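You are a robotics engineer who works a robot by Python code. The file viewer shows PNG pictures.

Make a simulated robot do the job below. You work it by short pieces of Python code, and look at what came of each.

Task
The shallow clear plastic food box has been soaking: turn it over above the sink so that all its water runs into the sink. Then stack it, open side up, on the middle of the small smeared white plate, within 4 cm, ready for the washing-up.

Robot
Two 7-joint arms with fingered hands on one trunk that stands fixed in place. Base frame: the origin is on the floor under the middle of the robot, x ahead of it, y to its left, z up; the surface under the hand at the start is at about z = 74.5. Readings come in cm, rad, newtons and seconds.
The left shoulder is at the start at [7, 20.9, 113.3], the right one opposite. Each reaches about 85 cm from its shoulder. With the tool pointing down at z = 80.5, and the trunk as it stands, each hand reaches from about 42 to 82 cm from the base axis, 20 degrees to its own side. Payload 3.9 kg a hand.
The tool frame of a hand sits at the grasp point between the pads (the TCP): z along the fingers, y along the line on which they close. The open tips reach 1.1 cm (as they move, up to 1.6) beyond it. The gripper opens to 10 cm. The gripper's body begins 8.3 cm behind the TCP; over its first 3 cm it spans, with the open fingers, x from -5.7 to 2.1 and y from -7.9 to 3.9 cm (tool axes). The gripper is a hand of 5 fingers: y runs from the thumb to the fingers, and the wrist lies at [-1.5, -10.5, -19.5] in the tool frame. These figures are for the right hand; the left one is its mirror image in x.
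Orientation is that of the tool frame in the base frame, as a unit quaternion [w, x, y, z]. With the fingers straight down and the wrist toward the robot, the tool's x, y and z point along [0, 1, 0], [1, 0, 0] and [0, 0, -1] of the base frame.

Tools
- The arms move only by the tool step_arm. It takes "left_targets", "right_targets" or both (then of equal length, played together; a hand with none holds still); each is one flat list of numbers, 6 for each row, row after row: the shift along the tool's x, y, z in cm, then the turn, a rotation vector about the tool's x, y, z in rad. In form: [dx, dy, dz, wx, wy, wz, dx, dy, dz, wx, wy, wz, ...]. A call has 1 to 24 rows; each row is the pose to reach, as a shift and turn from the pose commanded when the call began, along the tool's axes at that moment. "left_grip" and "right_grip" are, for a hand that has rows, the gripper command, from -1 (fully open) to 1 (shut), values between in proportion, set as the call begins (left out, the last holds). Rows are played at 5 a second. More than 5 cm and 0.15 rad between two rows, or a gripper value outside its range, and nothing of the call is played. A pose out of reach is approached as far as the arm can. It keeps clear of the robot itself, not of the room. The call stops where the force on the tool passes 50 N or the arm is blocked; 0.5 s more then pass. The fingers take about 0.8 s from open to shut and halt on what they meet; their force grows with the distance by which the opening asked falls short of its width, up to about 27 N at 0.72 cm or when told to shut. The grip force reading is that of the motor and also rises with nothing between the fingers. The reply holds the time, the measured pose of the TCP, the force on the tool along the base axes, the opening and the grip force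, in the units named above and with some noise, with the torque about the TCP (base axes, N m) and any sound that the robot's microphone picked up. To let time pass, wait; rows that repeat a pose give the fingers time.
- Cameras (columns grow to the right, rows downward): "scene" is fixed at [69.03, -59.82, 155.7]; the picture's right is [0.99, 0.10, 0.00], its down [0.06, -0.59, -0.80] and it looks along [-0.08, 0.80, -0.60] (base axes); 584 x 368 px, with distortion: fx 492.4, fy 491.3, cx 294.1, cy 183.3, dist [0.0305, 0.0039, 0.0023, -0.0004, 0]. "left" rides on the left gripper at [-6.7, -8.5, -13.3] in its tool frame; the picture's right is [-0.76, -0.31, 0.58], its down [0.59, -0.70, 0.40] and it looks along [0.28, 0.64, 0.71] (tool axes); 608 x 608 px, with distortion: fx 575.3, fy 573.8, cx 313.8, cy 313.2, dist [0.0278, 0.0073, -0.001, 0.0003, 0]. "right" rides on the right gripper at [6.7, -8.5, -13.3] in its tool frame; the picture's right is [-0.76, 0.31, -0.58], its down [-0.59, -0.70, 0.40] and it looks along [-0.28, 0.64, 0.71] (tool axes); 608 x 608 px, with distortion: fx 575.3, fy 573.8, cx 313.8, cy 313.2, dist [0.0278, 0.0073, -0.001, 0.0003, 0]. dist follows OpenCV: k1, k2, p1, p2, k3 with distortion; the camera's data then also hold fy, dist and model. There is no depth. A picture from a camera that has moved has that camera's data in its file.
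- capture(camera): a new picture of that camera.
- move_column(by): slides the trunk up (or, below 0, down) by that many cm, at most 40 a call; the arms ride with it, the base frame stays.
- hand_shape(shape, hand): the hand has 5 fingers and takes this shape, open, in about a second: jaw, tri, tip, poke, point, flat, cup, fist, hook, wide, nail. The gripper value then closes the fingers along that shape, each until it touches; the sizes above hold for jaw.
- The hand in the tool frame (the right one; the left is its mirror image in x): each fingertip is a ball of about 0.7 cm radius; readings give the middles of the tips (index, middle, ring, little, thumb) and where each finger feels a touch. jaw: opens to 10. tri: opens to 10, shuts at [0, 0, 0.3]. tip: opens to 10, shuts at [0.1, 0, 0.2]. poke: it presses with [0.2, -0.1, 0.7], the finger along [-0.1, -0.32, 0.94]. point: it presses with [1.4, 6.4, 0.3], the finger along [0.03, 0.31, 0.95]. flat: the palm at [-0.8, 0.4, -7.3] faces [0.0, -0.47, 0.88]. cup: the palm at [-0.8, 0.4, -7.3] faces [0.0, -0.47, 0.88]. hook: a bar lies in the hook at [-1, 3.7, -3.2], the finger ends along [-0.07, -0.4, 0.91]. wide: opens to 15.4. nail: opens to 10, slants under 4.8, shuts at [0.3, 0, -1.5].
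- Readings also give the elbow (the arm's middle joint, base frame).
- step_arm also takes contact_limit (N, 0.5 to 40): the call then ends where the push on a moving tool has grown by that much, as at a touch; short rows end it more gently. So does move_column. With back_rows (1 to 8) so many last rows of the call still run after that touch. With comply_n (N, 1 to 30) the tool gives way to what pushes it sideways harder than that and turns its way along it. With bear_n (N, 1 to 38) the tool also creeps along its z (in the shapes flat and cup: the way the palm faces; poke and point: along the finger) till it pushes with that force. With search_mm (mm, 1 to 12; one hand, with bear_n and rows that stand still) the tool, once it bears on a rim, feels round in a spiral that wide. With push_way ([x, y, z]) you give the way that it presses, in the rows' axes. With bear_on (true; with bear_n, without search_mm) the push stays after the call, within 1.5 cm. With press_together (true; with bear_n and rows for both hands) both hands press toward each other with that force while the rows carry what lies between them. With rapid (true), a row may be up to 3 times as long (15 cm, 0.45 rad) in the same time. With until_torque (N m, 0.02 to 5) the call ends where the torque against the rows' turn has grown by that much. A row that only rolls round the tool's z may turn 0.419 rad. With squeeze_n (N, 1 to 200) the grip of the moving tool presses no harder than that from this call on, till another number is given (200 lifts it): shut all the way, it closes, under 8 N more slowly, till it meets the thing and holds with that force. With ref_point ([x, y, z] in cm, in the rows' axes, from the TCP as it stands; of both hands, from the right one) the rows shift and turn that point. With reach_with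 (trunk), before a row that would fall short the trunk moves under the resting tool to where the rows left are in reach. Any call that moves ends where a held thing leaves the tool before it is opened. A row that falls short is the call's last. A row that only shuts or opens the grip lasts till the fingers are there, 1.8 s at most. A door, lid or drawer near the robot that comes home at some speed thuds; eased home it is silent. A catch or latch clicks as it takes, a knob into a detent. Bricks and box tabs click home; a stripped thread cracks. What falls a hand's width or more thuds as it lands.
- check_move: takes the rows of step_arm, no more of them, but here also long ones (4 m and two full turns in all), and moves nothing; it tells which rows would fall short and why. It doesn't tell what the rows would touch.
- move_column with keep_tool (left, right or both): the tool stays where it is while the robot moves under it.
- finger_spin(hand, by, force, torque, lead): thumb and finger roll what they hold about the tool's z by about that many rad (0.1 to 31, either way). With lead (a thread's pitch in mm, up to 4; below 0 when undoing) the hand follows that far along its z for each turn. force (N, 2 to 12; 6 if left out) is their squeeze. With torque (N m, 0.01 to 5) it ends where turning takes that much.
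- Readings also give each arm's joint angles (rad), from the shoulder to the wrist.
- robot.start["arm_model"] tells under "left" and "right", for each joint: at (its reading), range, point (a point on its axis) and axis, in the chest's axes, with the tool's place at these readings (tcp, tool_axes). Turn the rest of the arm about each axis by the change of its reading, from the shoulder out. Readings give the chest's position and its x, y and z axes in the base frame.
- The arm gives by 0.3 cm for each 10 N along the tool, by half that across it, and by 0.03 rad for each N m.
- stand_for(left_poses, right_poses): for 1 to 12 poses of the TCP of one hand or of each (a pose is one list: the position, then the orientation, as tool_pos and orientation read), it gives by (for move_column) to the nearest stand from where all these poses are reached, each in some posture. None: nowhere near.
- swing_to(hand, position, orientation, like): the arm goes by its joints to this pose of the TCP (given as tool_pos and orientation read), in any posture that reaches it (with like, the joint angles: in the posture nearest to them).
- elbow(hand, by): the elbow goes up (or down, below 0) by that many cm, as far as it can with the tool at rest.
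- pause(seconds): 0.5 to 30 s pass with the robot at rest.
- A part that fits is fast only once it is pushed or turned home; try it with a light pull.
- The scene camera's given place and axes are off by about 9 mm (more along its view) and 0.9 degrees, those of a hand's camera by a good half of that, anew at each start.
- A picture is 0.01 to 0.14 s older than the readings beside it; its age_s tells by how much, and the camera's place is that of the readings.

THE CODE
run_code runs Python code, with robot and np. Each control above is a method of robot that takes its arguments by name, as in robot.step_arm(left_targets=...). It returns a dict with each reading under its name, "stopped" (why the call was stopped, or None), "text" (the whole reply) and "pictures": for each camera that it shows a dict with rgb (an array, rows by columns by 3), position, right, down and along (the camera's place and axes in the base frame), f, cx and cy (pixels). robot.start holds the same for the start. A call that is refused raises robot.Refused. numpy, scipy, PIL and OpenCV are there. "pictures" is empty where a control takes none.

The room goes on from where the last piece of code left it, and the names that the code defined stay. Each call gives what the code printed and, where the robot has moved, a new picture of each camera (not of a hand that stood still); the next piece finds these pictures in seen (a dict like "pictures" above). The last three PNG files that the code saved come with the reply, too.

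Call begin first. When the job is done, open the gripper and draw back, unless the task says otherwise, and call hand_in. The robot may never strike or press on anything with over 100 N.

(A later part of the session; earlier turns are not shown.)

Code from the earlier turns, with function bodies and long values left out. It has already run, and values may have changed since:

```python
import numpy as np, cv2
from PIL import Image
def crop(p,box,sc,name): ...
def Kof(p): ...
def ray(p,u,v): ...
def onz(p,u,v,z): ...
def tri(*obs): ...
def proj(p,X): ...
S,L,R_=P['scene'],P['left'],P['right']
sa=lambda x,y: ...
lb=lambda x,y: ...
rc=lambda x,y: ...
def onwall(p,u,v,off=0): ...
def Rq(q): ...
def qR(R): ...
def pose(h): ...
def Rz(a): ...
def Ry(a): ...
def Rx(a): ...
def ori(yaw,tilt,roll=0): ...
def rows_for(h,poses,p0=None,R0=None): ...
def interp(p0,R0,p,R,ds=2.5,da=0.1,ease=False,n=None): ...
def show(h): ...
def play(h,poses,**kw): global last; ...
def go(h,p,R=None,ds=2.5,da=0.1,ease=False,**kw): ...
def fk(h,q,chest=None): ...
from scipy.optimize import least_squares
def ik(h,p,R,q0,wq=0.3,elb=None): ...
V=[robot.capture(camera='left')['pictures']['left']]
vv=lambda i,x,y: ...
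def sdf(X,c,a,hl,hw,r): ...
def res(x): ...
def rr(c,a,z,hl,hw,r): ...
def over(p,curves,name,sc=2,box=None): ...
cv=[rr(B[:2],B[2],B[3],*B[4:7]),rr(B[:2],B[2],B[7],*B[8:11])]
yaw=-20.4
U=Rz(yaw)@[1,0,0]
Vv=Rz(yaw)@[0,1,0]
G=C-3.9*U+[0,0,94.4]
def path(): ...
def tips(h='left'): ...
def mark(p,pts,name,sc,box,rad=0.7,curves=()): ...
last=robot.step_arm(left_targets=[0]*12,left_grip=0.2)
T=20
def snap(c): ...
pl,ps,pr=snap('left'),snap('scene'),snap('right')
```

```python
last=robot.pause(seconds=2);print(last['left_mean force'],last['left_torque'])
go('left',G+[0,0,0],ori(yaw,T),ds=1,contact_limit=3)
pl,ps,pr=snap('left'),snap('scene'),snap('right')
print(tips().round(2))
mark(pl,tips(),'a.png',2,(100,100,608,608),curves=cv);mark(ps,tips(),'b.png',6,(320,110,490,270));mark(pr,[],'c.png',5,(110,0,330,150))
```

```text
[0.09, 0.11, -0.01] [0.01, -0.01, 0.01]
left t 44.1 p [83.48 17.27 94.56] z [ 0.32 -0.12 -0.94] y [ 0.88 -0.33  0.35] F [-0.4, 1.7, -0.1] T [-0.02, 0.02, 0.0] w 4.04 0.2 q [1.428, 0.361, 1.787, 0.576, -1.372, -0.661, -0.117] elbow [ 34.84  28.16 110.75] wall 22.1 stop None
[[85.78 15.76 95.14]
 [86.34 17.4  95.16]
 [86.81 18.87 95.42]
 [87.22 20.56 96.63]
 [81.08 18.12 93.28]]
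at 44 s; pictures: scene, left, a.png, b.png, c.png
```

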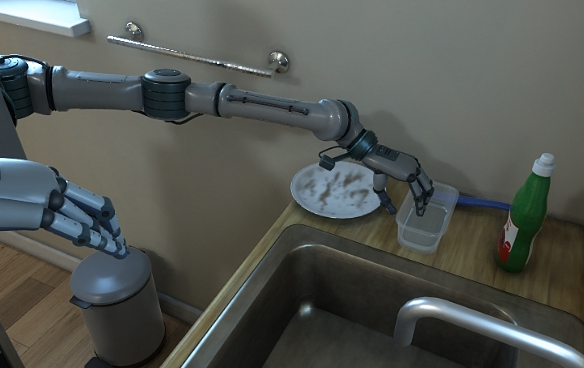

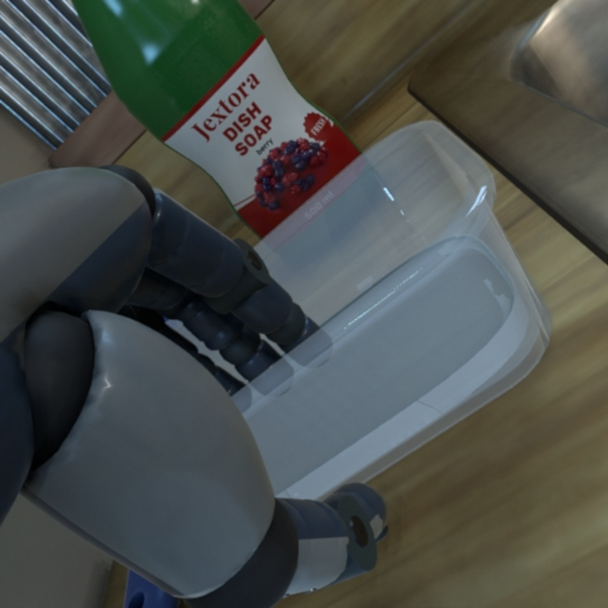

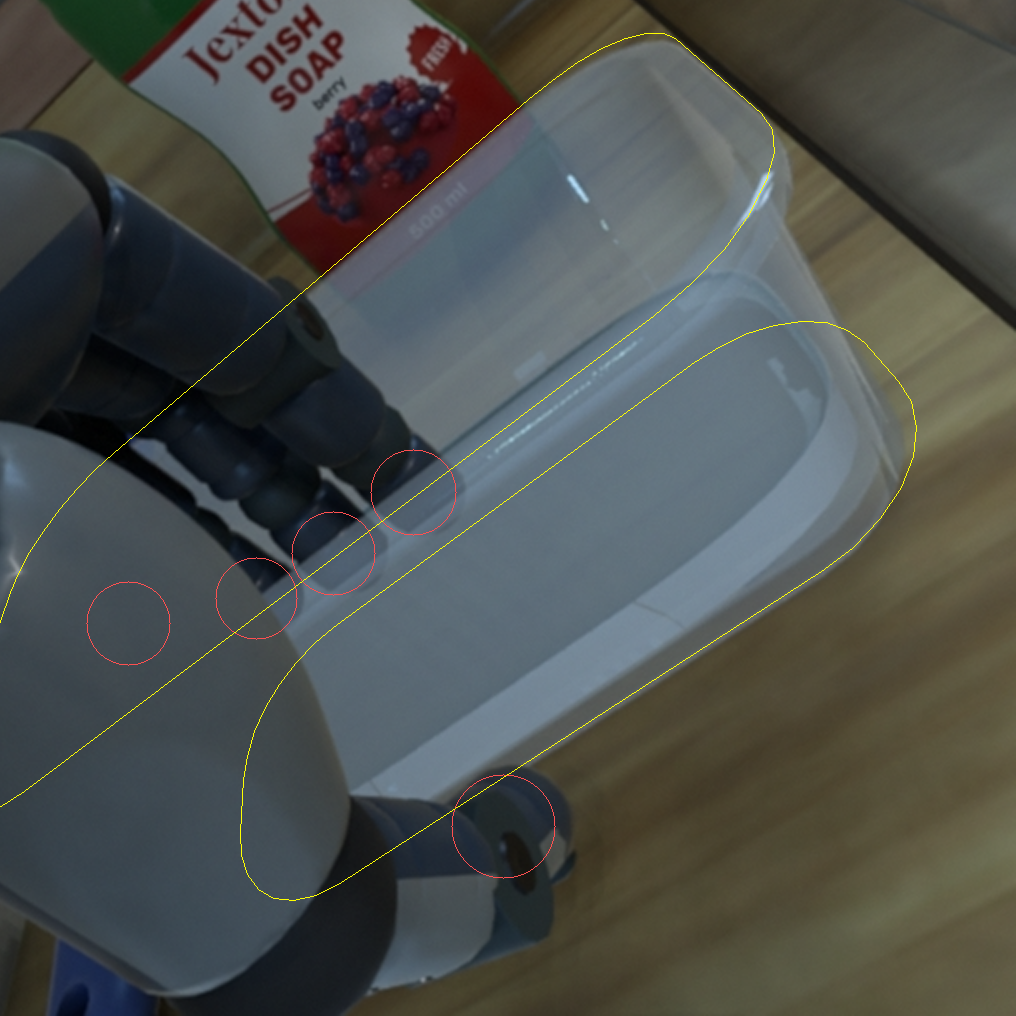

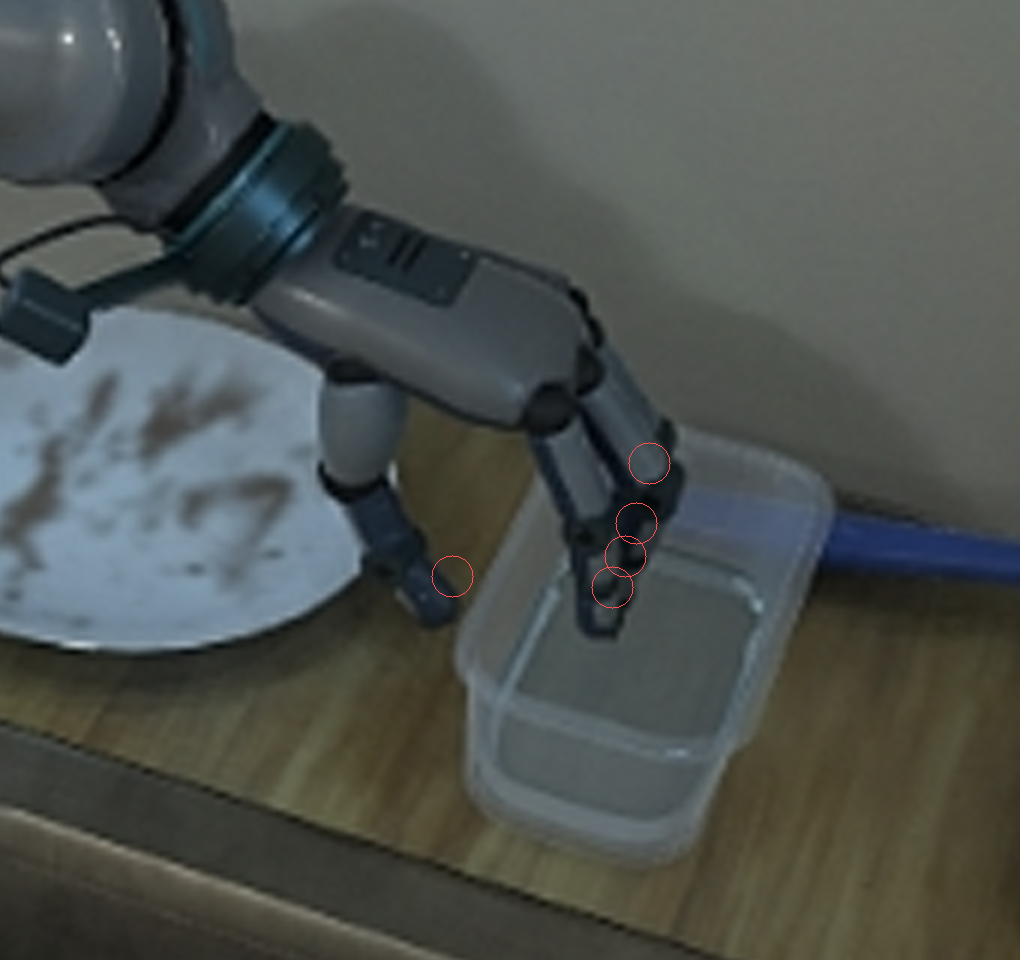

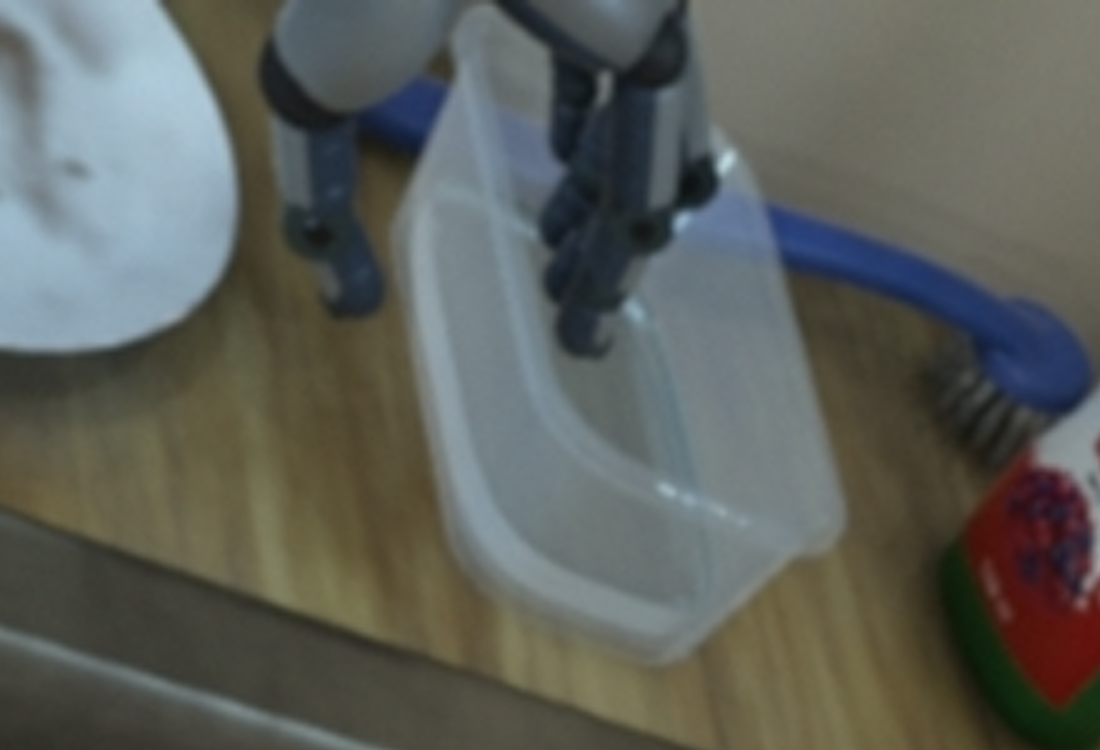

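```python
go('left',G+[0,0,-0.3],ori(yaw,T),ds=1)
for g in (0.55,0.8):
    last=robot.step_arm(left_targets=[0]*12,left_grip=g,squeeze_n=18);print(last['left_grip_width'],last['left_grip_force'],last['left_fingertips'],[(k,v) for k,v in last.items() if 'touch' in k])
last=robot.step_arm(left_targets=[0]*24,left_grip=1,squeeze_n=18);print(last['text'])
pl,ps,pr=snap('left'),snap('scene'),snap('right')
mark(pl,tips(),'a.png',2,(100,50,608,608),curves=cv);mark(ps,[],'b.png',6,(320,110,490,270));mark(pr,[],'c.png',5,(110,0,330,150))
```

```text
left t 44.8 p [83.27 17.29 94.04] z [ 0.31 -0.11 -0.94] y [ 0.88 -0.33  0.33] F [-0.8, 0.4, 0.0] T [0.01, 0.01, 0.01] w 4.04 0.0 q [1.428, 0.353, 1.78, 0.565, -1.37, -0.667, -0.117] elbow [ 34.91  27.9  110.6 ] wall 22.3 stop None
2.2 0.0 [[-0.57, 1.71, 0.35], [1.1, 1.8, 0.34], [2.67, 1.92, 0.13], [4.34, 2.09, -1.13], [0.01, -1.87, 0.31]] []
0.71 2.7 [[-0.53, 0.84, 0.26], [1.09, 0.97, 0.31], [2.77, 0.77, 0.04], [4.26, 1.34, -1.1], [-0.07, -0.69, 0.09]] [('left_touch', [[-0.66, 0.7, -1.99], None, [2.66, 0.21, 0.02], None, [-0.05, -0.12, 0.17]])]
t: 49.2
left_tool_pos: [83.25, 17.33, 93.99]
left_orientation: [0.136, 0.81, 0.562, 0.097]
left_contact_force: [-0.4, 0.1, -0.1]
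left_mean force: [0.1, 0.16, -0.06]
left_torque: [0.04, 0.09, 0.02]
left_grip_width: 0.21
left_grip_force: 18.2
left_shape: jaw
left_fingertips: [[-0.6, 0.78, 0.19], [0.99, 0.74, 0.18], [2.76, 0.62, -0.02], [4.18, 0.9, -1.26], [-0.16, -0.43, 0.04]]
left_touch: [[-0.64, 0.36, 0.03], [0.99, 0.05, 0.25], [2.75, -0.04, -0.11], -, [-0.08, -0.1, 0.23]]
left_joint angles: [1.428, 0.353, 1.778, 0.564, -1.37, -0.668, -0.117]
left_elbow: [34.74, 27.86, 110.73]
right_tool_pos: [44.01, -28.69, 123.07]
right_orientation: [0.022, 0.462, 0.886, 0.04]
right_contact_force: [0.0, -0.1, 0.2]
right_mean force: [0.11, 0.17, 0.01]
right_torque: [0.0, 0.01, -0.02]
right_grip_width: 9.99
right_grip_force: 0.0
right_shape: jaw
right_fingertips: [[0.59, 5.66, -0.08], [-1.14, 5.7, 0.34], [-2.7, 5.76, 0.09], [-4.29, 5.29, -2.0], [-0.06, -5.78, 0.28]]
right_joint angles: [2.646, 1.405, 1.248, 1.861, -0.562, -1.787, 0.524]
right_elbow: [11.21, -49.0, 120.36]
left joints allow a turn about the tool's z of: [0.0, 0.0]
trunk travel left (down, up): [-78.1, 5.9]
chest position: [-0.0, 0.07, 113.99]
chest axes: [[1.0, 0.0, -0.0002], [0.0, 1.0, 0.0], [0.0002, 0.0, 1.0]]
at 49 s; pictures: scene, left, a.png, b.png, c.png
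```

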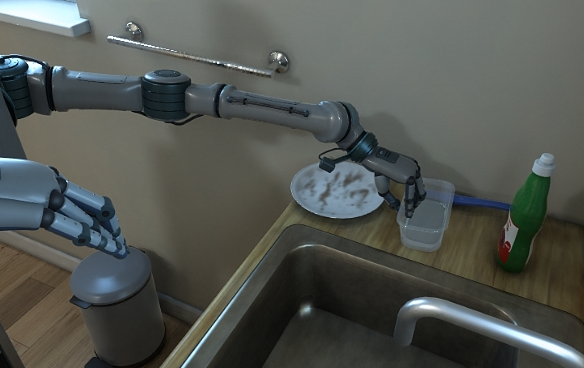

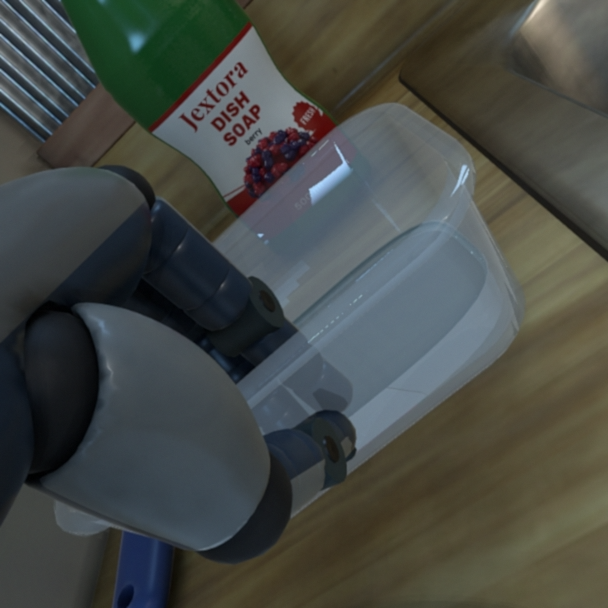

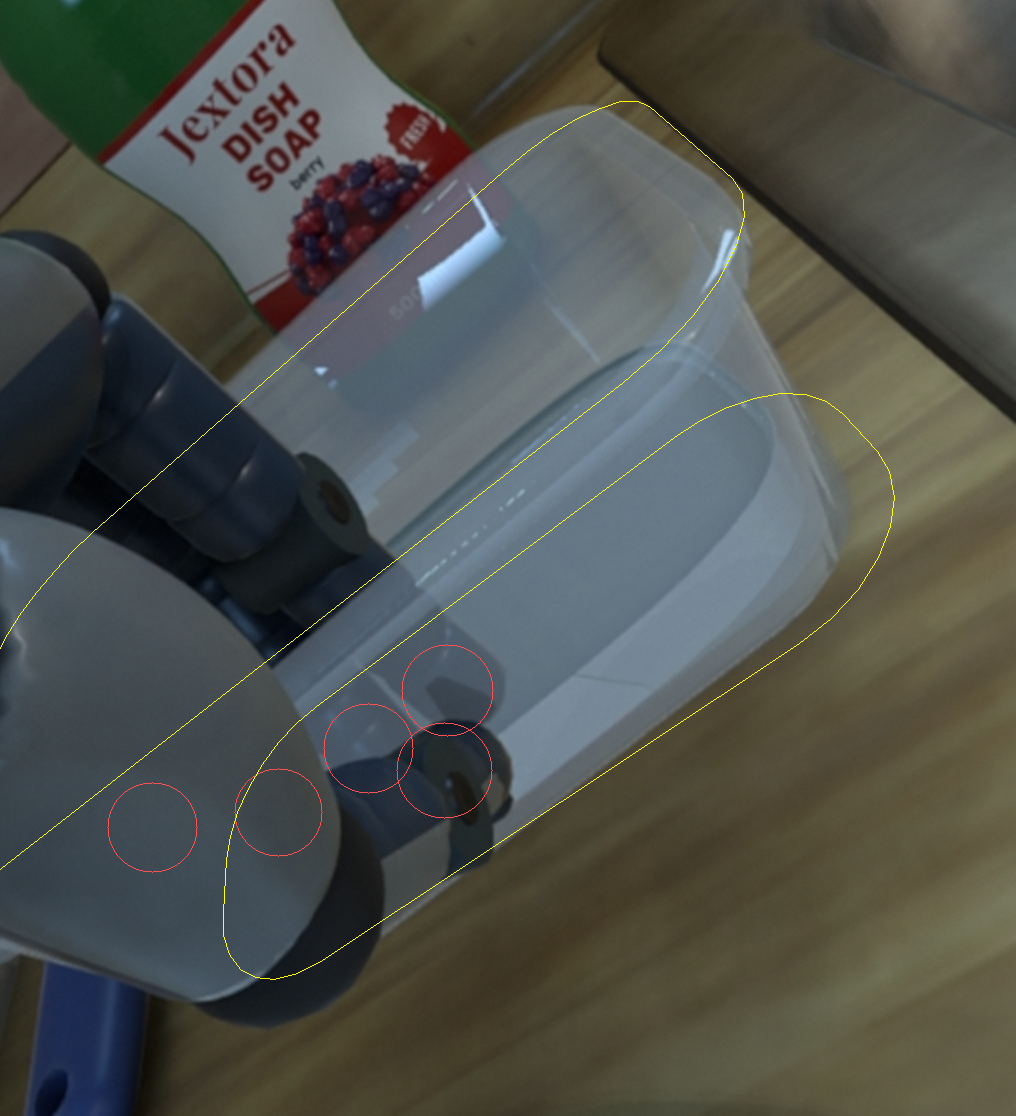

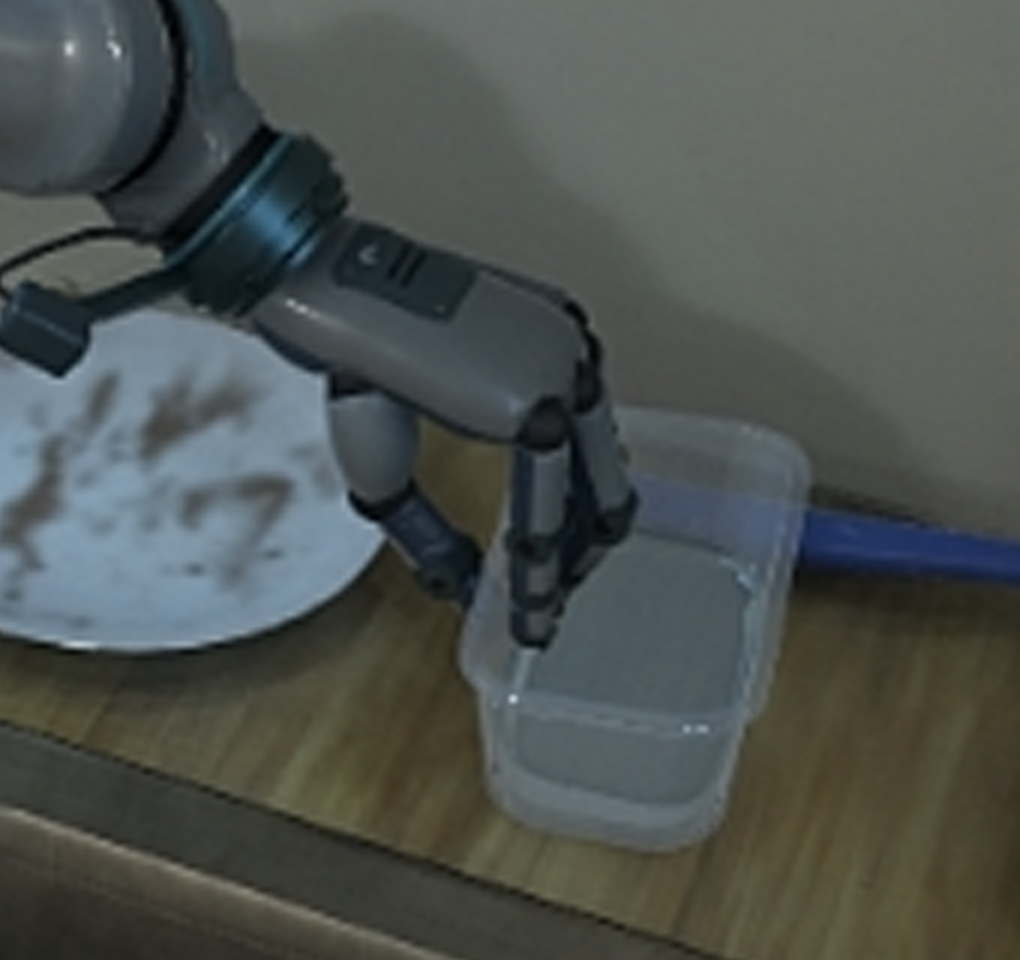

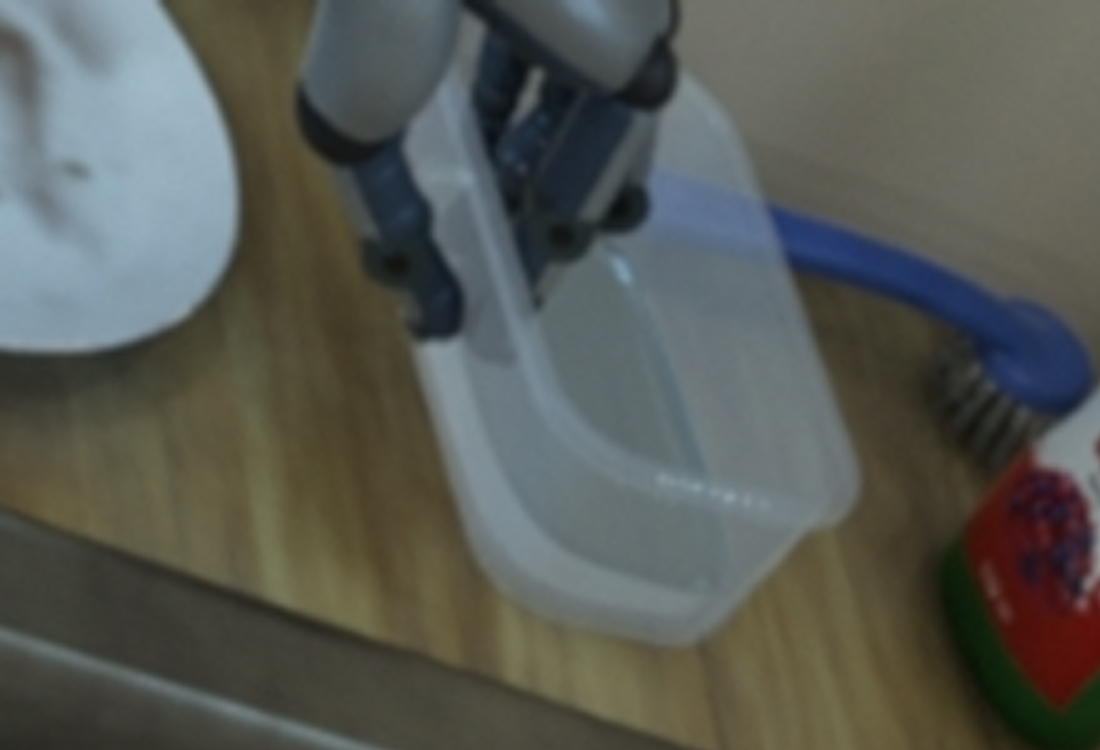

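```python
p,R=pose('left');Rg=R.copy();pg=p.copy()
go('left',p+[-0.3,-0.3,3],R,ds=0.6,ease=True)
last=robot.pause(seconds=2);print(last['left_mean force'],last['left_torque'],last['left_touch'],last['left_fingertips'],last['left_grip_force'])
pl,ps,pr=snap('left'),snap('scene'),snap('right')
mark(ps,[],'b.png',6,(320,110,490,270));mark(pr,[],'c.png',5,(110,0,330,150))
```

```text
left t 51.2 p [82.88 17.07 96.97] z [ 0.31 -0.11 -0.94] y [ 0.88 -0.33  0.33] F [-0.3, 0.0, -1.7] T [0.02, 0.1, 0.03] w 0.18 17.6 q [1.48, 0.394, 1.738, 0.642, -1.381, -0.709, -0.019] elbow [ 34.63  29.4  111.93] wall 21.0 stop None
[0.02, 0.03, -1.93] [0.02, 0.1, 0.0] [[-0.8, 0.27, 0.18], [1.04, 0.26, 0.18], [2.62, -0.03, -0.15], None, [-0.16, 0.01, 0.16]] [[-0.69, 0.77, 0.23], [1.07, 0.69, 0.1], [2.76, 0.62, -0.02], [4.26, 0.73, -1.19], [-0.24, -0.51, 0.09]] 17.9
at 53 s; pictures: scene, left, b.png, c.png
```

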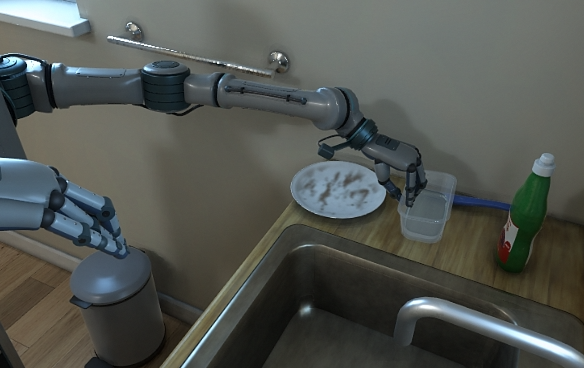

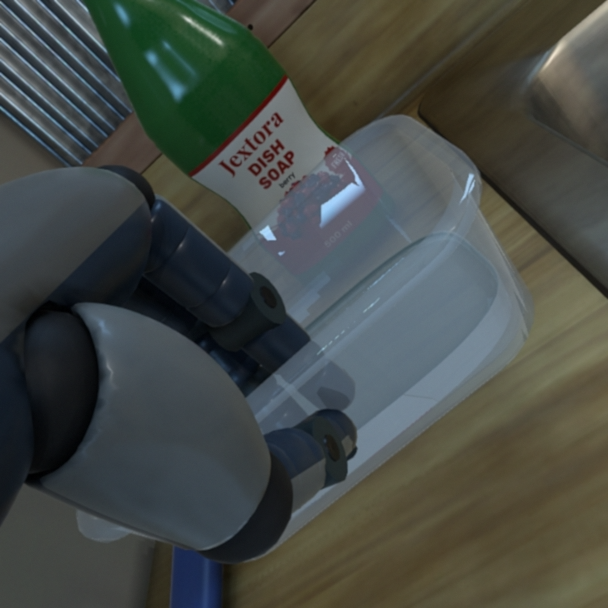

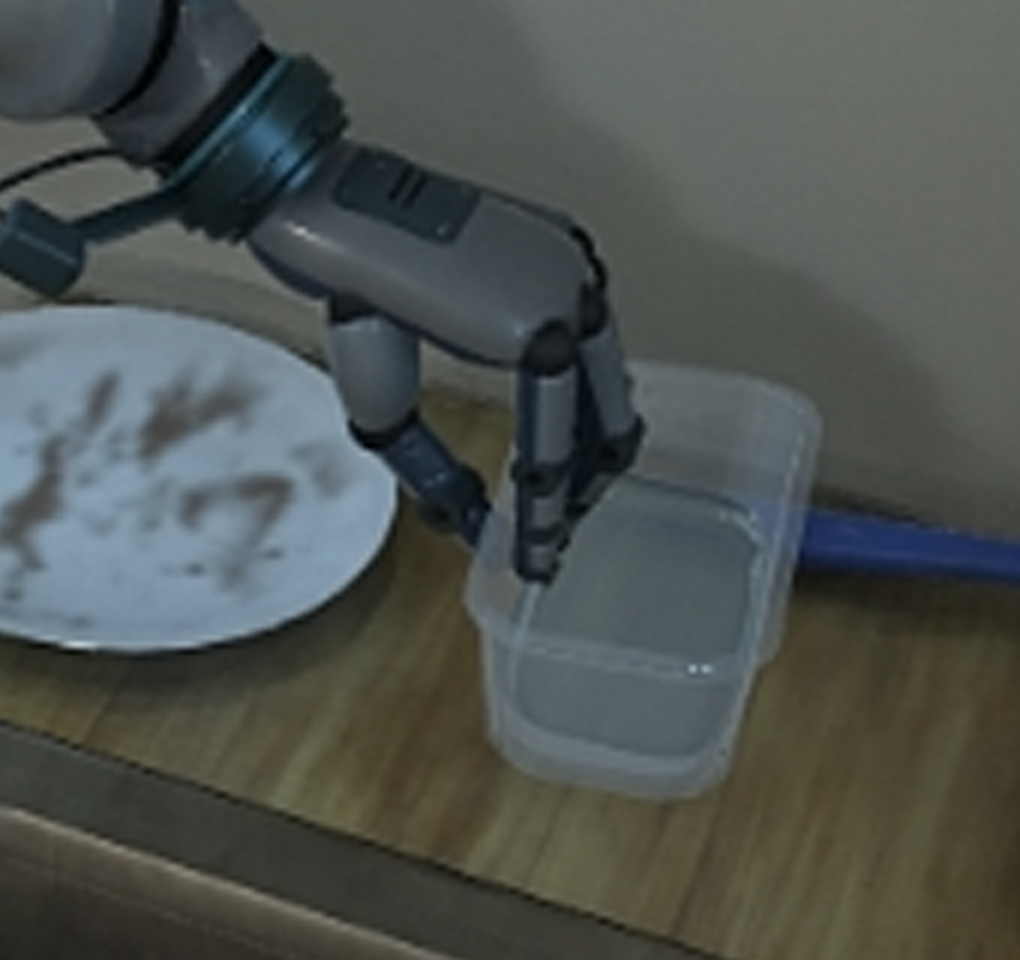

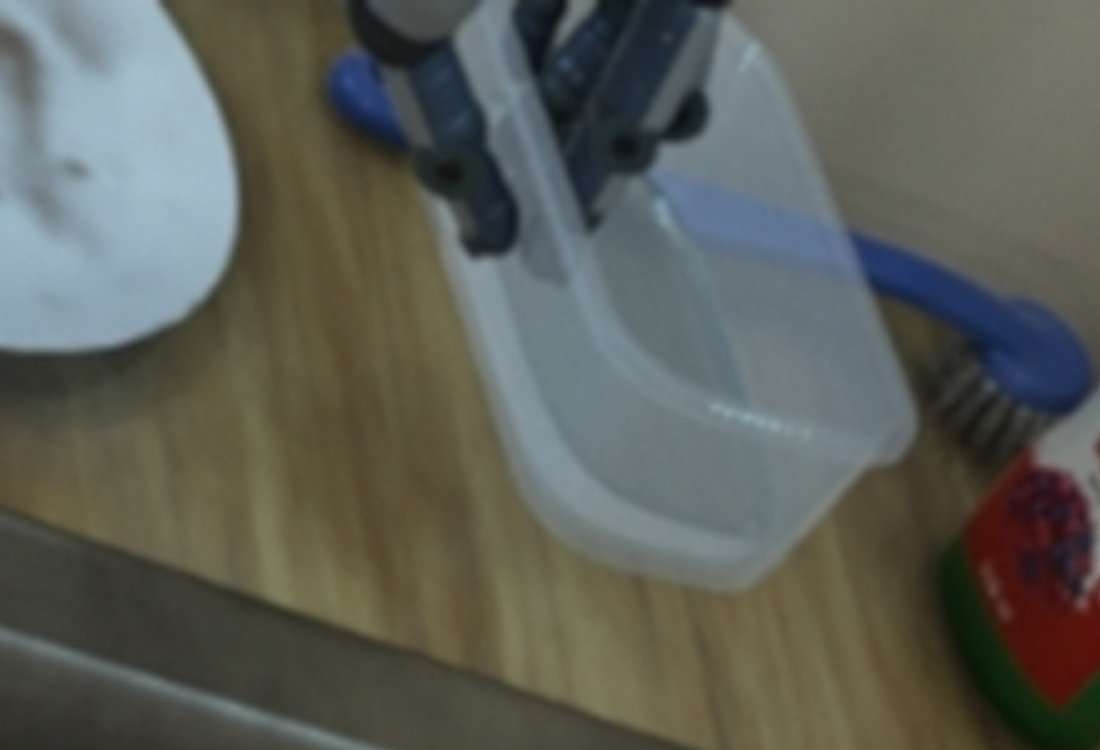

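```python
last=robot.step_arm(left_targets=[0]*18,left_grip=1,squeeze_n=24);show('left');print(last['left_touch'],last['left_fingertips'])
pr=snap('right')
for uv in [(63,150),(66,230),(74,380),(84,600),(100,124),(200,155),(320,195),(360,240),(410,400)]:
    X=onz(pr,*uv,90.5);print(uv,X.round(1),'u',round(X@U,1),'v',round(X@Vv,1))
X=onz(pr,193,411,74.5);print('drain',X,X@U,X@Vv, tri((pr,193,411),(R_,180,413)))
print('plate',end=' ')
pp=[onz(*o,92.6) for o in [lb(540,572),lb(737,770),lb(330,1215),lb(125,980),lb(640,1020),lb(300,680),(V[0],385,442),(V[0],290,490),(V[0],490,495),(V[0],535,600)]]
f=least_squares(lambda x:[np.linalg.norm(a[:2]-x[:2])-x[2] for a in pp],[70,25,10]);print(f.x,f.fun.round(2))
```

```text
left t 53.8 p [82.87 17.05 96.98] z [ 0.31 -0.11 -0.94] y [ 0.88 -0.33  0.33] F [-0.5, 1.0, -2.3] T [0.05, 0.02, -0.03] w 0.01 23.9 q [1.48, 0.394, 1.738, 0.642, -1.379, -0.709, -0.019] elbow [ 34.63  29.4  111.93] wall 21.0 stop None
[[-1.03, 0.3, 0.24], [0.83, 0.08, 0.16], [2.74, 0.02, -0.13], [4.21, 0.03, -1.48], [-0.18, -0.1, 0.18]] [[-1.01, 0.75, 0.22], [0.93, 0.57, 0.31], [2.82, 0.47, -0.03], [4.23, 0.57, -1.13], [-0.3, -0.43, 0.09]]
(63, 150) [62.2  6.6 90.5] u 56.0 v 27.9
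(66, 230) [58.7 -2.4 90.5] u 55.8 v 18.2
(74, 380) [ 53.5 -16.3  90.5] u 55.8 v 3.4
(84, 600) [ 47.8 -31.7  90.5] u 55.8 v -13.0
(100, 124) [67.7 10.1 90.5] u 60.0 v 33.0
(200, 155) [79.   6.  90.5] u 71.9 v 33.2
(320, 195) [96.6 -0.9 90.5] u 90.9 v 32.8
(360, 240) [99.7 -8.9 90.5] u 96.5 v 26.4
(410, 400) [ 91.4 -31.8  90.5] u 96.7 v 2.1
drain [ 72.84695334 -20.17801287  74.5       ] 75.31162860782123 6.479923619712461 (array([ 73.26, -20.08,  73.84]), [0.02, 0.02])
plate [70.53777298 24.94963864 10.03384091] [ 0.17  0.11 -0.01  0.02  0.01  0.11 -0.17 -0.09 -0.07 -0.07]
at 54 s; pictures: scene
```

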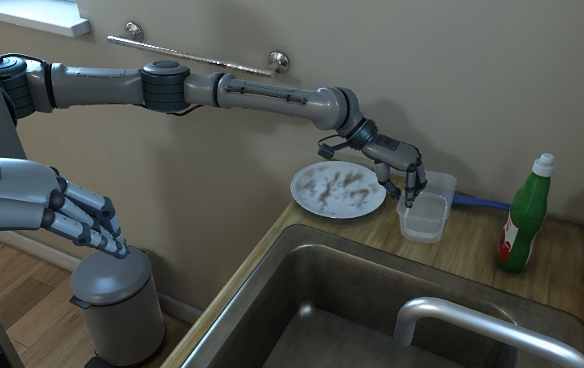

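```python
W=lambda u,v,z:u*U+v*Vv+np.array([0,0,z])
p,R=pose('left')
T=17
a=interp(p,R,p+[-1,-1.5,3.5],ori(yaw,T),n=7,ease=True)
play('left',a)
p,R=pose('left')
play('left',interp(p,R,W(66.5,20,100),ori(yaw,T),n=24,ease=True))
last=robot.pause(seconds=1.5);print(last['left_mean force'],last['left_touch'])
pr=snap('right')
```

```text
left t 57.3 p [ 81.93  15.49 100.44] z [ 0.28 -0.11 -0.95] y [ 0.89 -0.33  0.3 ] F [0.3, -0.9, -1.6] T [0.0, 0.05, 0.0] w 0.28 24.1 q [1.559, 0.417, 1.681, 0.728, -1.388, -0.796, 0.133] elbow [ 34.64  29.85 113.88] wall 20.6 stop None
left t 62.6 p [ 69.34  -4.39 100.05] z [ 0.27 -0.1  -0.96] y [ 0.9  -0.33  0.29] F [0.5, -0.5, -1.8] T [0.02, 0.06, 0.03] w 0.01 23.9 q [1.639, 0.4, 1.513, 1.412, -1.946, -1.007, 1.203] elbow [ 34.77  29.28 116.06] wall 21.1 stop None
[-0.09, -0.03, -1.92] [[-0.74, 0.55, 0.17], [1.09, 0.2, 0.11], [2.73, -0.08, -0.03], None, [0.21, 0.0, 0.07]]
at 64 s; pictures: scene, left
```

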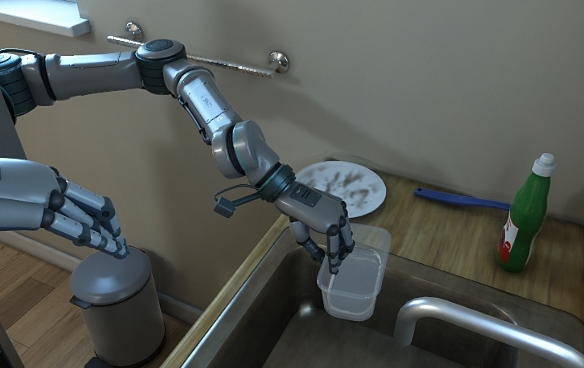

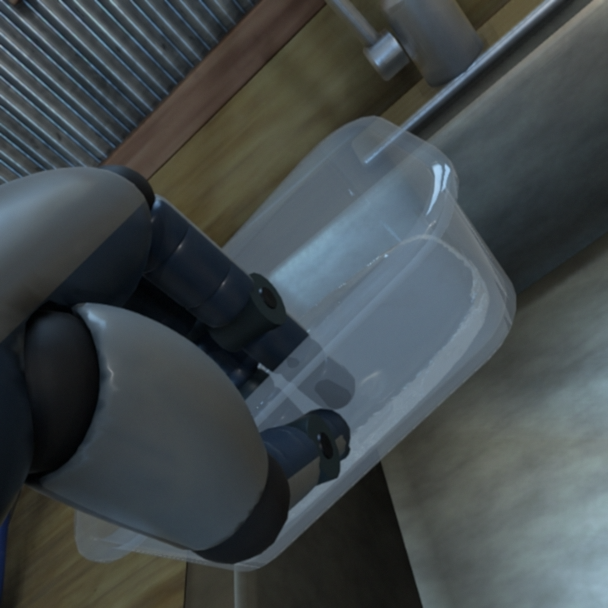

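```python
X=onz(seen['left'],452,62,91.5);print('tap base',X,X@U,X@Vv)
for z in (102,105,108): X=onz(S,403,343-5,z);print('spout',z,X@U,X@Vv)
lipoff=np.array([3.4,8.3,2.8])
def pourpose(r):
    rr_=-r
    zl=98.5+np.interp(rr_,[0,100,130,180],[0,0,3,11])
    vl=np.interp(rr_,[0,100,180],[19,19,11])
    lip=W(69.8,vl,zl)
    return lip-Rz(yaw)@Rx(r)@lipoff,ori(yaw,T,r)
for r in range(0,-181,-30):
    p,R=pourpose(r);w=p+R@[1.5,-10.5,-19.5];print(r,round(p@U,1),round(p@Vv,1),p.round(1),'wrist',round(w@U,1),round(w@Vv,1),w.round(1))
print(robot.check_move(left_targets=rows_for('left',[pourpose(r) for r in range(0,-181,-10)]))['text'])
```

```text
tap base [ 98.9577285  -30.07366847  91.5       ] 103.23413682817868 6.306390206613412
spout 102 80.72275691948644 9.01330397378954
spout 105 80.99255572875626 6.7217070934225225
spout 108 81.26235453802607 4.430110213055508
0 66.4 10.7 [ 66.  -13.1  95.7] wrist 50.7 12.2 [ 51.7  -6.2 111.3]
-30 66.4 10.4 [ 65.9 -13.4 100.2] wrist 50.7 19.5 [ 54.3   0.6 113. ]
-60 66.4 12.4 [ 66.6 -11.5 104.3] wrist 50.7 26.7 [ 56.8   7.3 110.8]
-90 66.4 16.2 [ 67.9  -8.  106.8] wrist 50.7 31.8 [ 58.6  12.1 105.3]
-120 66.4 18.7 [ 68.8  -5.6 109.1] wrist 50.7 31.5 [ 58.4  11.8 100. ]
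-150 66.4 19.8 [ 69.1  -4.6 111.3] wrist 50.7 26.3 [56.6  7.  97. ]
-180 66.4 19.3 [ 69.   -5.1 112.3] wrist 50.7 17.8 [53.7 -1.  96.7]
left hand would fall short: row 19 (row 19: the arm would meet the robot's body; short by 0.2 cm and 2.915 rad; another posture of the arm reaches the last pose; with reach_with the robot looks for a place from which the rows are in reach)
left fingertips at the last pose, as now bent (base frame): [[70.1, -4.7, 112.3], [69.1, -6.4, 112.3], [68.3, -7.8, 112.3], [67.6, -9.0, 111.0], [68.5, -4.9, 112.4]]
at 64 s; pictures: scene
```

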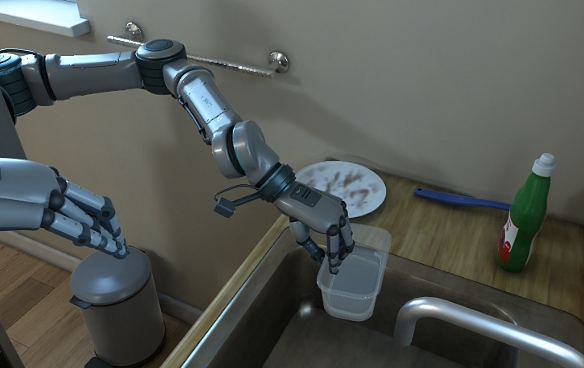

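```python
def pourpose(r):
    rr_=-r
    zl=98.5+np.interp(rr_,[0,100,130,175],[0,0.5,6,15])
    vl=np.interp(rr_,[0,100,180],[19,19,11])
    lip=W(69.8,vl,zl)
    return lip-Rz(yaw)@Rx(r)@lipoff,ori(yaw,T,r)
p,R=pose('left')
play('left',interp(p,R,*pourpose(0),n=14,ease=True))
play('left',[pourpose(r) for r in np.linspace(0,-33,15)[1:]])
last=robot.pause(seconds=1);print(last['left_mean force'],last['left_touch'])
pr=snap('right');Image.fromarray(pr['rgb']).save('r.png')
```

```text
left t 67.4 p [ 65.82 -13.    95.79] z [ 0.27 -0.1  -0.96] y [ 0.9  -0.33  0.29] F [-0.7, -1.0, -2.4] T [-0.03, 0.05, -0.01] w 0.39 24.3 q [1.574, 0.194, 1.47, 1.368, -2.094, -1.079, 1.442] elbow [ 35.81  23.58 114.34] wall 26.1 stop None
left t 70.7 p [ 66.03 -13.45 100.85] z [ 0.09 -0.59 -0.8 ] y [ 0.95 -0.18  0.25] F [0.4, 0.3, -1.7] T [-0.02, 0.05, 0.0] w 0.14 24.6 q [1.459, 0.37, 1.658, 1.405, -1.951, -0.709, 1.389] elbow [ 34.98  28.69 112.09] wall 21.6 stop None
[0.08, 0.2, -2.05] [[-0.72, 0.49, 0.24], [0.9, 0.12, 0.19], [2.53, -0.32, -0.11], None, [-0.18, 0.06, 0.04]]
at 72 s; pictures: scene, left, r.png
```

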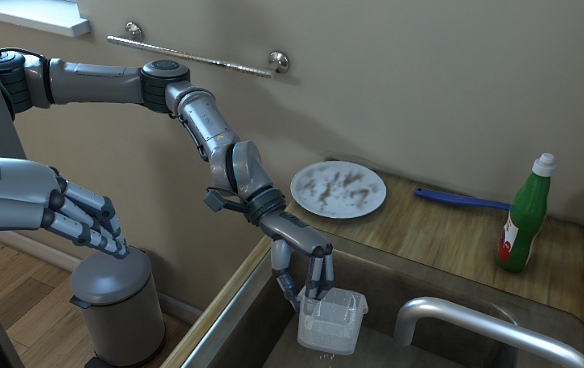

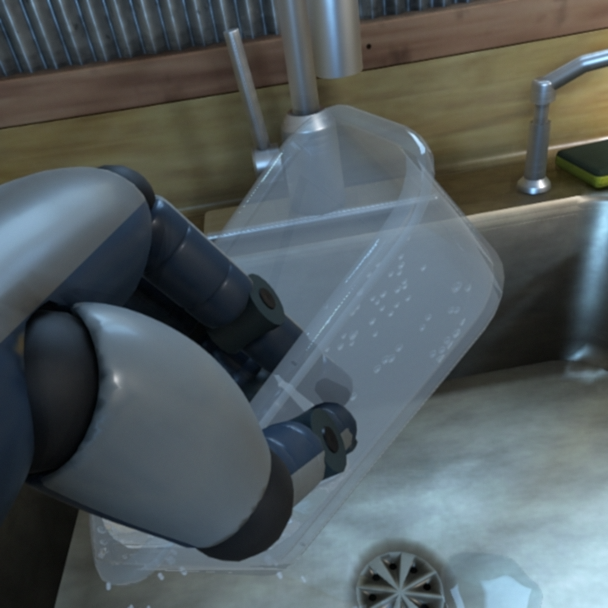

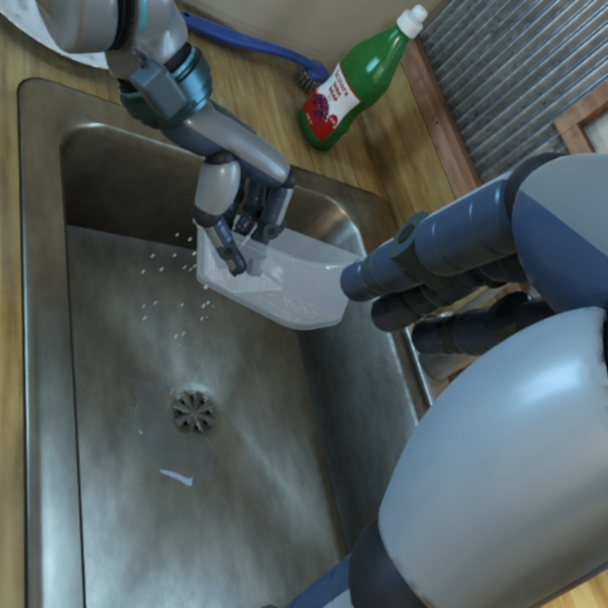

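```python
play('left',[pourpose(r) for r in np.linspace(-33,-55,17)[1:]])
last=robot.pause(seconds=1.5);print(last['left_mean force'],last['left_touch'],last['left_fingertips'])
pr=snap('right');Image.fromarray(pr['rgb']).save('r.png')
```

```text
left t 78.2 p [ 66.42 -11.85 103.86] z [-0.   -0.84 -0.55] y [ 0.98 -0.11  0.17] F [0.1, 0.0, -2.1] T [-0.02, 0.04, 0.0] w 0.55 24.6 q [1.372, 0.469, 1.745, 1.405, -1.686, -0.457, 1.215] elbow [ 33.49  31.31 110.25] wall 19.6 stop None
[-0.1, -0.24, -0.97] [[-0.54, 0.59, 0.2], [1.09, 0.15, 0.18], [2.62, -0.26, 0.08], None, [0.17, 0.16, 0.17]] [[-0.52, 0.95, 0.3], [1.27, 0.45, 0.16], [2.7, 0.25, 0.0], [4.21, 0.31, -1.36], [0.0, -0.38, -0.01]]
at 80 s; pictures: scene, left, r.png
```

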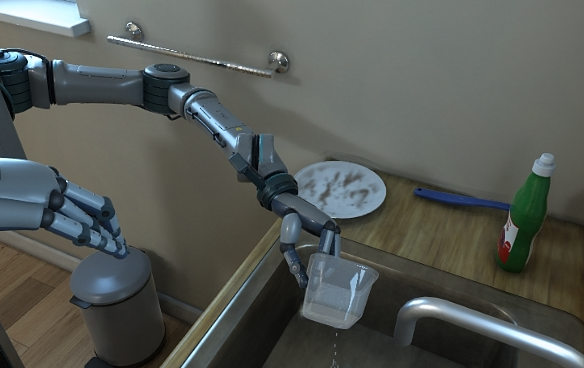

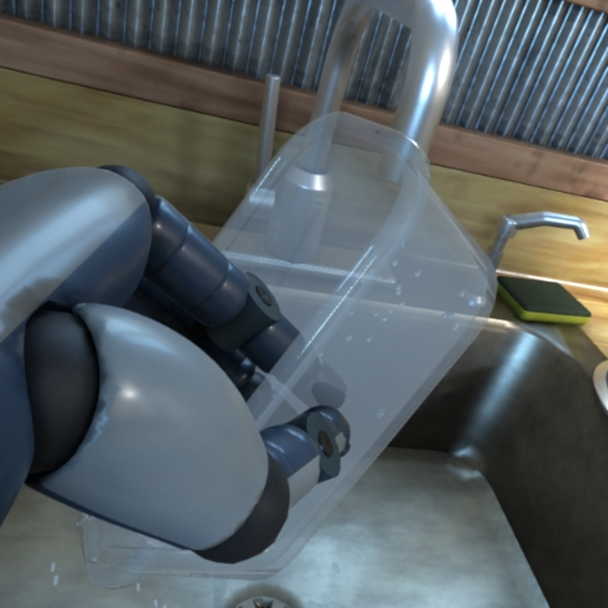

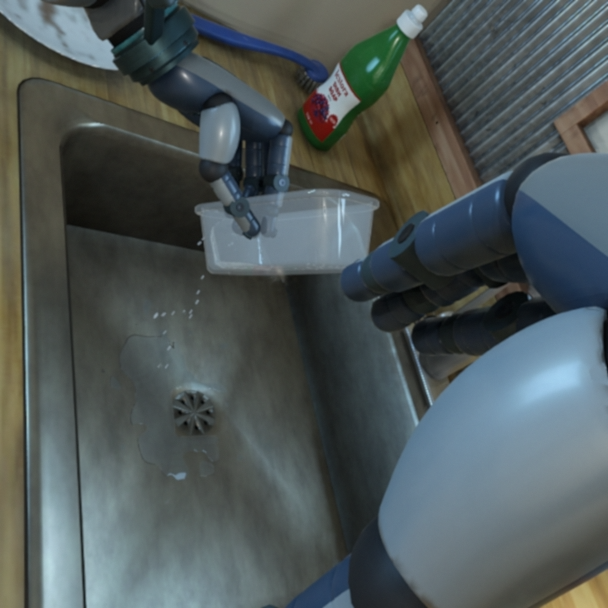

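```python
play('left',[pourpose(r) for r in np.linspace(-55,-100,23)[1:]])
last=robot.pause(seconds=2.5);print(last['left_mean force'],last['left_touch'],last['left_fingertips'])
pr=snap('right');Image.fromarray(pr['rgb']).save('r.png')
print(robot.check_move(left_targets=rows_for('left',[pourpose(r) for r in range(-110,-171,-10)]))['text'])
```

```text
left t 85.9 p [ 68.45  -6.52 107.69] z [-0.06 -0.98  0.16] y [ 1.   -0.07 -0.05] F [0.6, -0.3, -1.0] T [0.02, 0.06, -0.01] w 0.39 24.0 q [0.913, 0.401, 2.285, 1.283, -0.737, -0.442, 0.452] elbow [29.93 29.91 99.77] wall 22.2 stop None
[0.09, -0.1, -0.69] [[-0.51, 0.54, 0.29], [1.09, 0.05, 0.15], [2.6, -0.31, -0.06], None, [0.18, 0.09, 0.06]] [[-0.4, 0.99, 0.22], [1.22, 0.62, 0.17], [2.85, 0.37, -0.07], [4.21, 0.31, -1.36], [0.01, -0.44, 0.02]]
every row is in reach
left fingertips at the last pose, as now bent (base frame): [[70.0, -4.7, 116.7], [69.2, -6.1, 116.5], [68.3, -7.4, 116.2], [67.6, -8.4, 114.7], [68.6, -4.8, 116.8]]
at 88 s; pictures: scene, left, r.png
```

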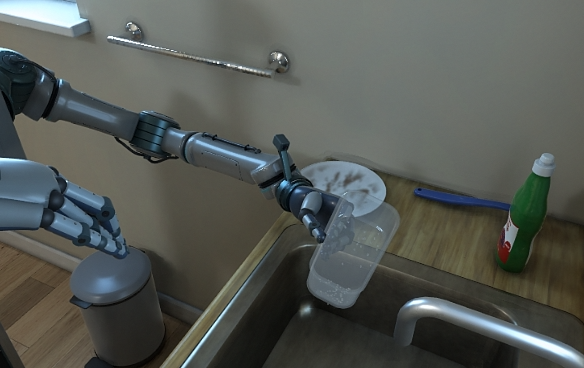

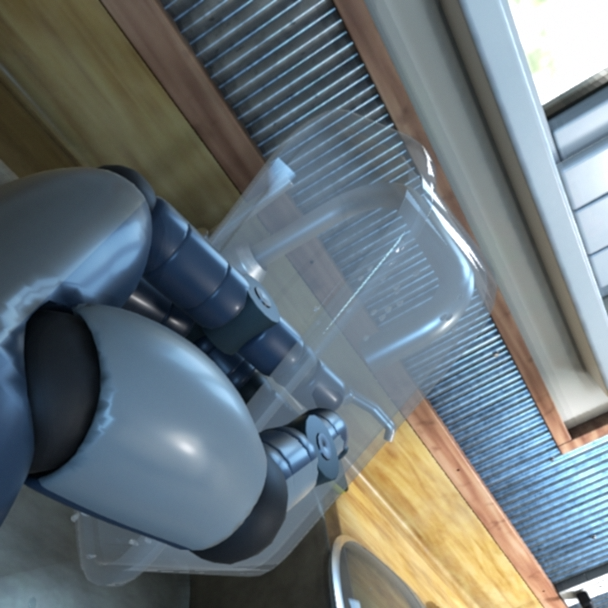

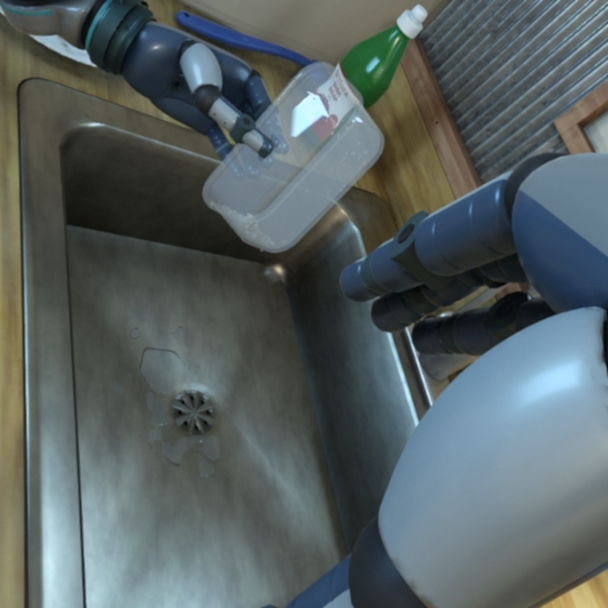

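```python
play('left',[pourpose(r) for r in np.linspace(-100,-135,13)[1:]])
last=robot.pause(seconds=3);print(last['left_mean force'],last['left_touch'])
if not last['stopped']:
    play('left',[pourpose(r) for r in np.linspace(-135,-165,11)[1:]])
    last=robot.pause(seconds=5);print(last['left_mean force'],last['left_touch'],last['left_fingertips'])
pr=snap('right');Image.fromarray(pr['rgb']).save('r.png')
```

```text
left t 91.2 p [ 68.92  -5.04 113.38] z [ 0.03 -0.73  0.68] y [ 0.97 -0.14 -0.2 ] F [-0.3, -0.1, 0.2] T [0.01, 0.04, 0.02] w 0.39 24.0 q [0.775, 0.25, 2.45, 1.285, -0.082, -0.384, 0.108] elbow [28.58 26.42 96.62] wall 25.9 stop None
[0.08, 0.04, -0.69] [[-0.99, 0.09, 0.11], [1.18, 0.14, 0.3], [2.82, -0.06, 0.2], [4.18, -0.09, -1.24], [0.22, -0.21, 0.12]]
left t 96.6 p [ 69.1   -4.65 116.3 ] z [ 0.19 -0.34  0.92] y [ 0.92 -0.26 -0.29] F [-0.2, 0.3, -1.0] T [0.02, 0.01, 0.0] w 0.03 23.6 q [0.665, 0.033, 2.569, 1.314, 0.541, -0.354, -0.312] elbow [26.71 20.17 94.16] wall 32.4 stop None
[0.02, -0.03, -0.62] [[-0.72, 0.38, 0.29], [0.99, 0.08, 0.19], [2.64, -0.33, 0.12], None, [0.0, -0.08, 0.06]] [[-0.63, 0.8, 0.26], [1.01, 0.67, 0.25], [2.72, 0.22, 0.09], [4.21, 0.31, -1.36], [-0.12, -0.54, 0.03]]
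at 102 s; pictures: scene, left, r.png
```

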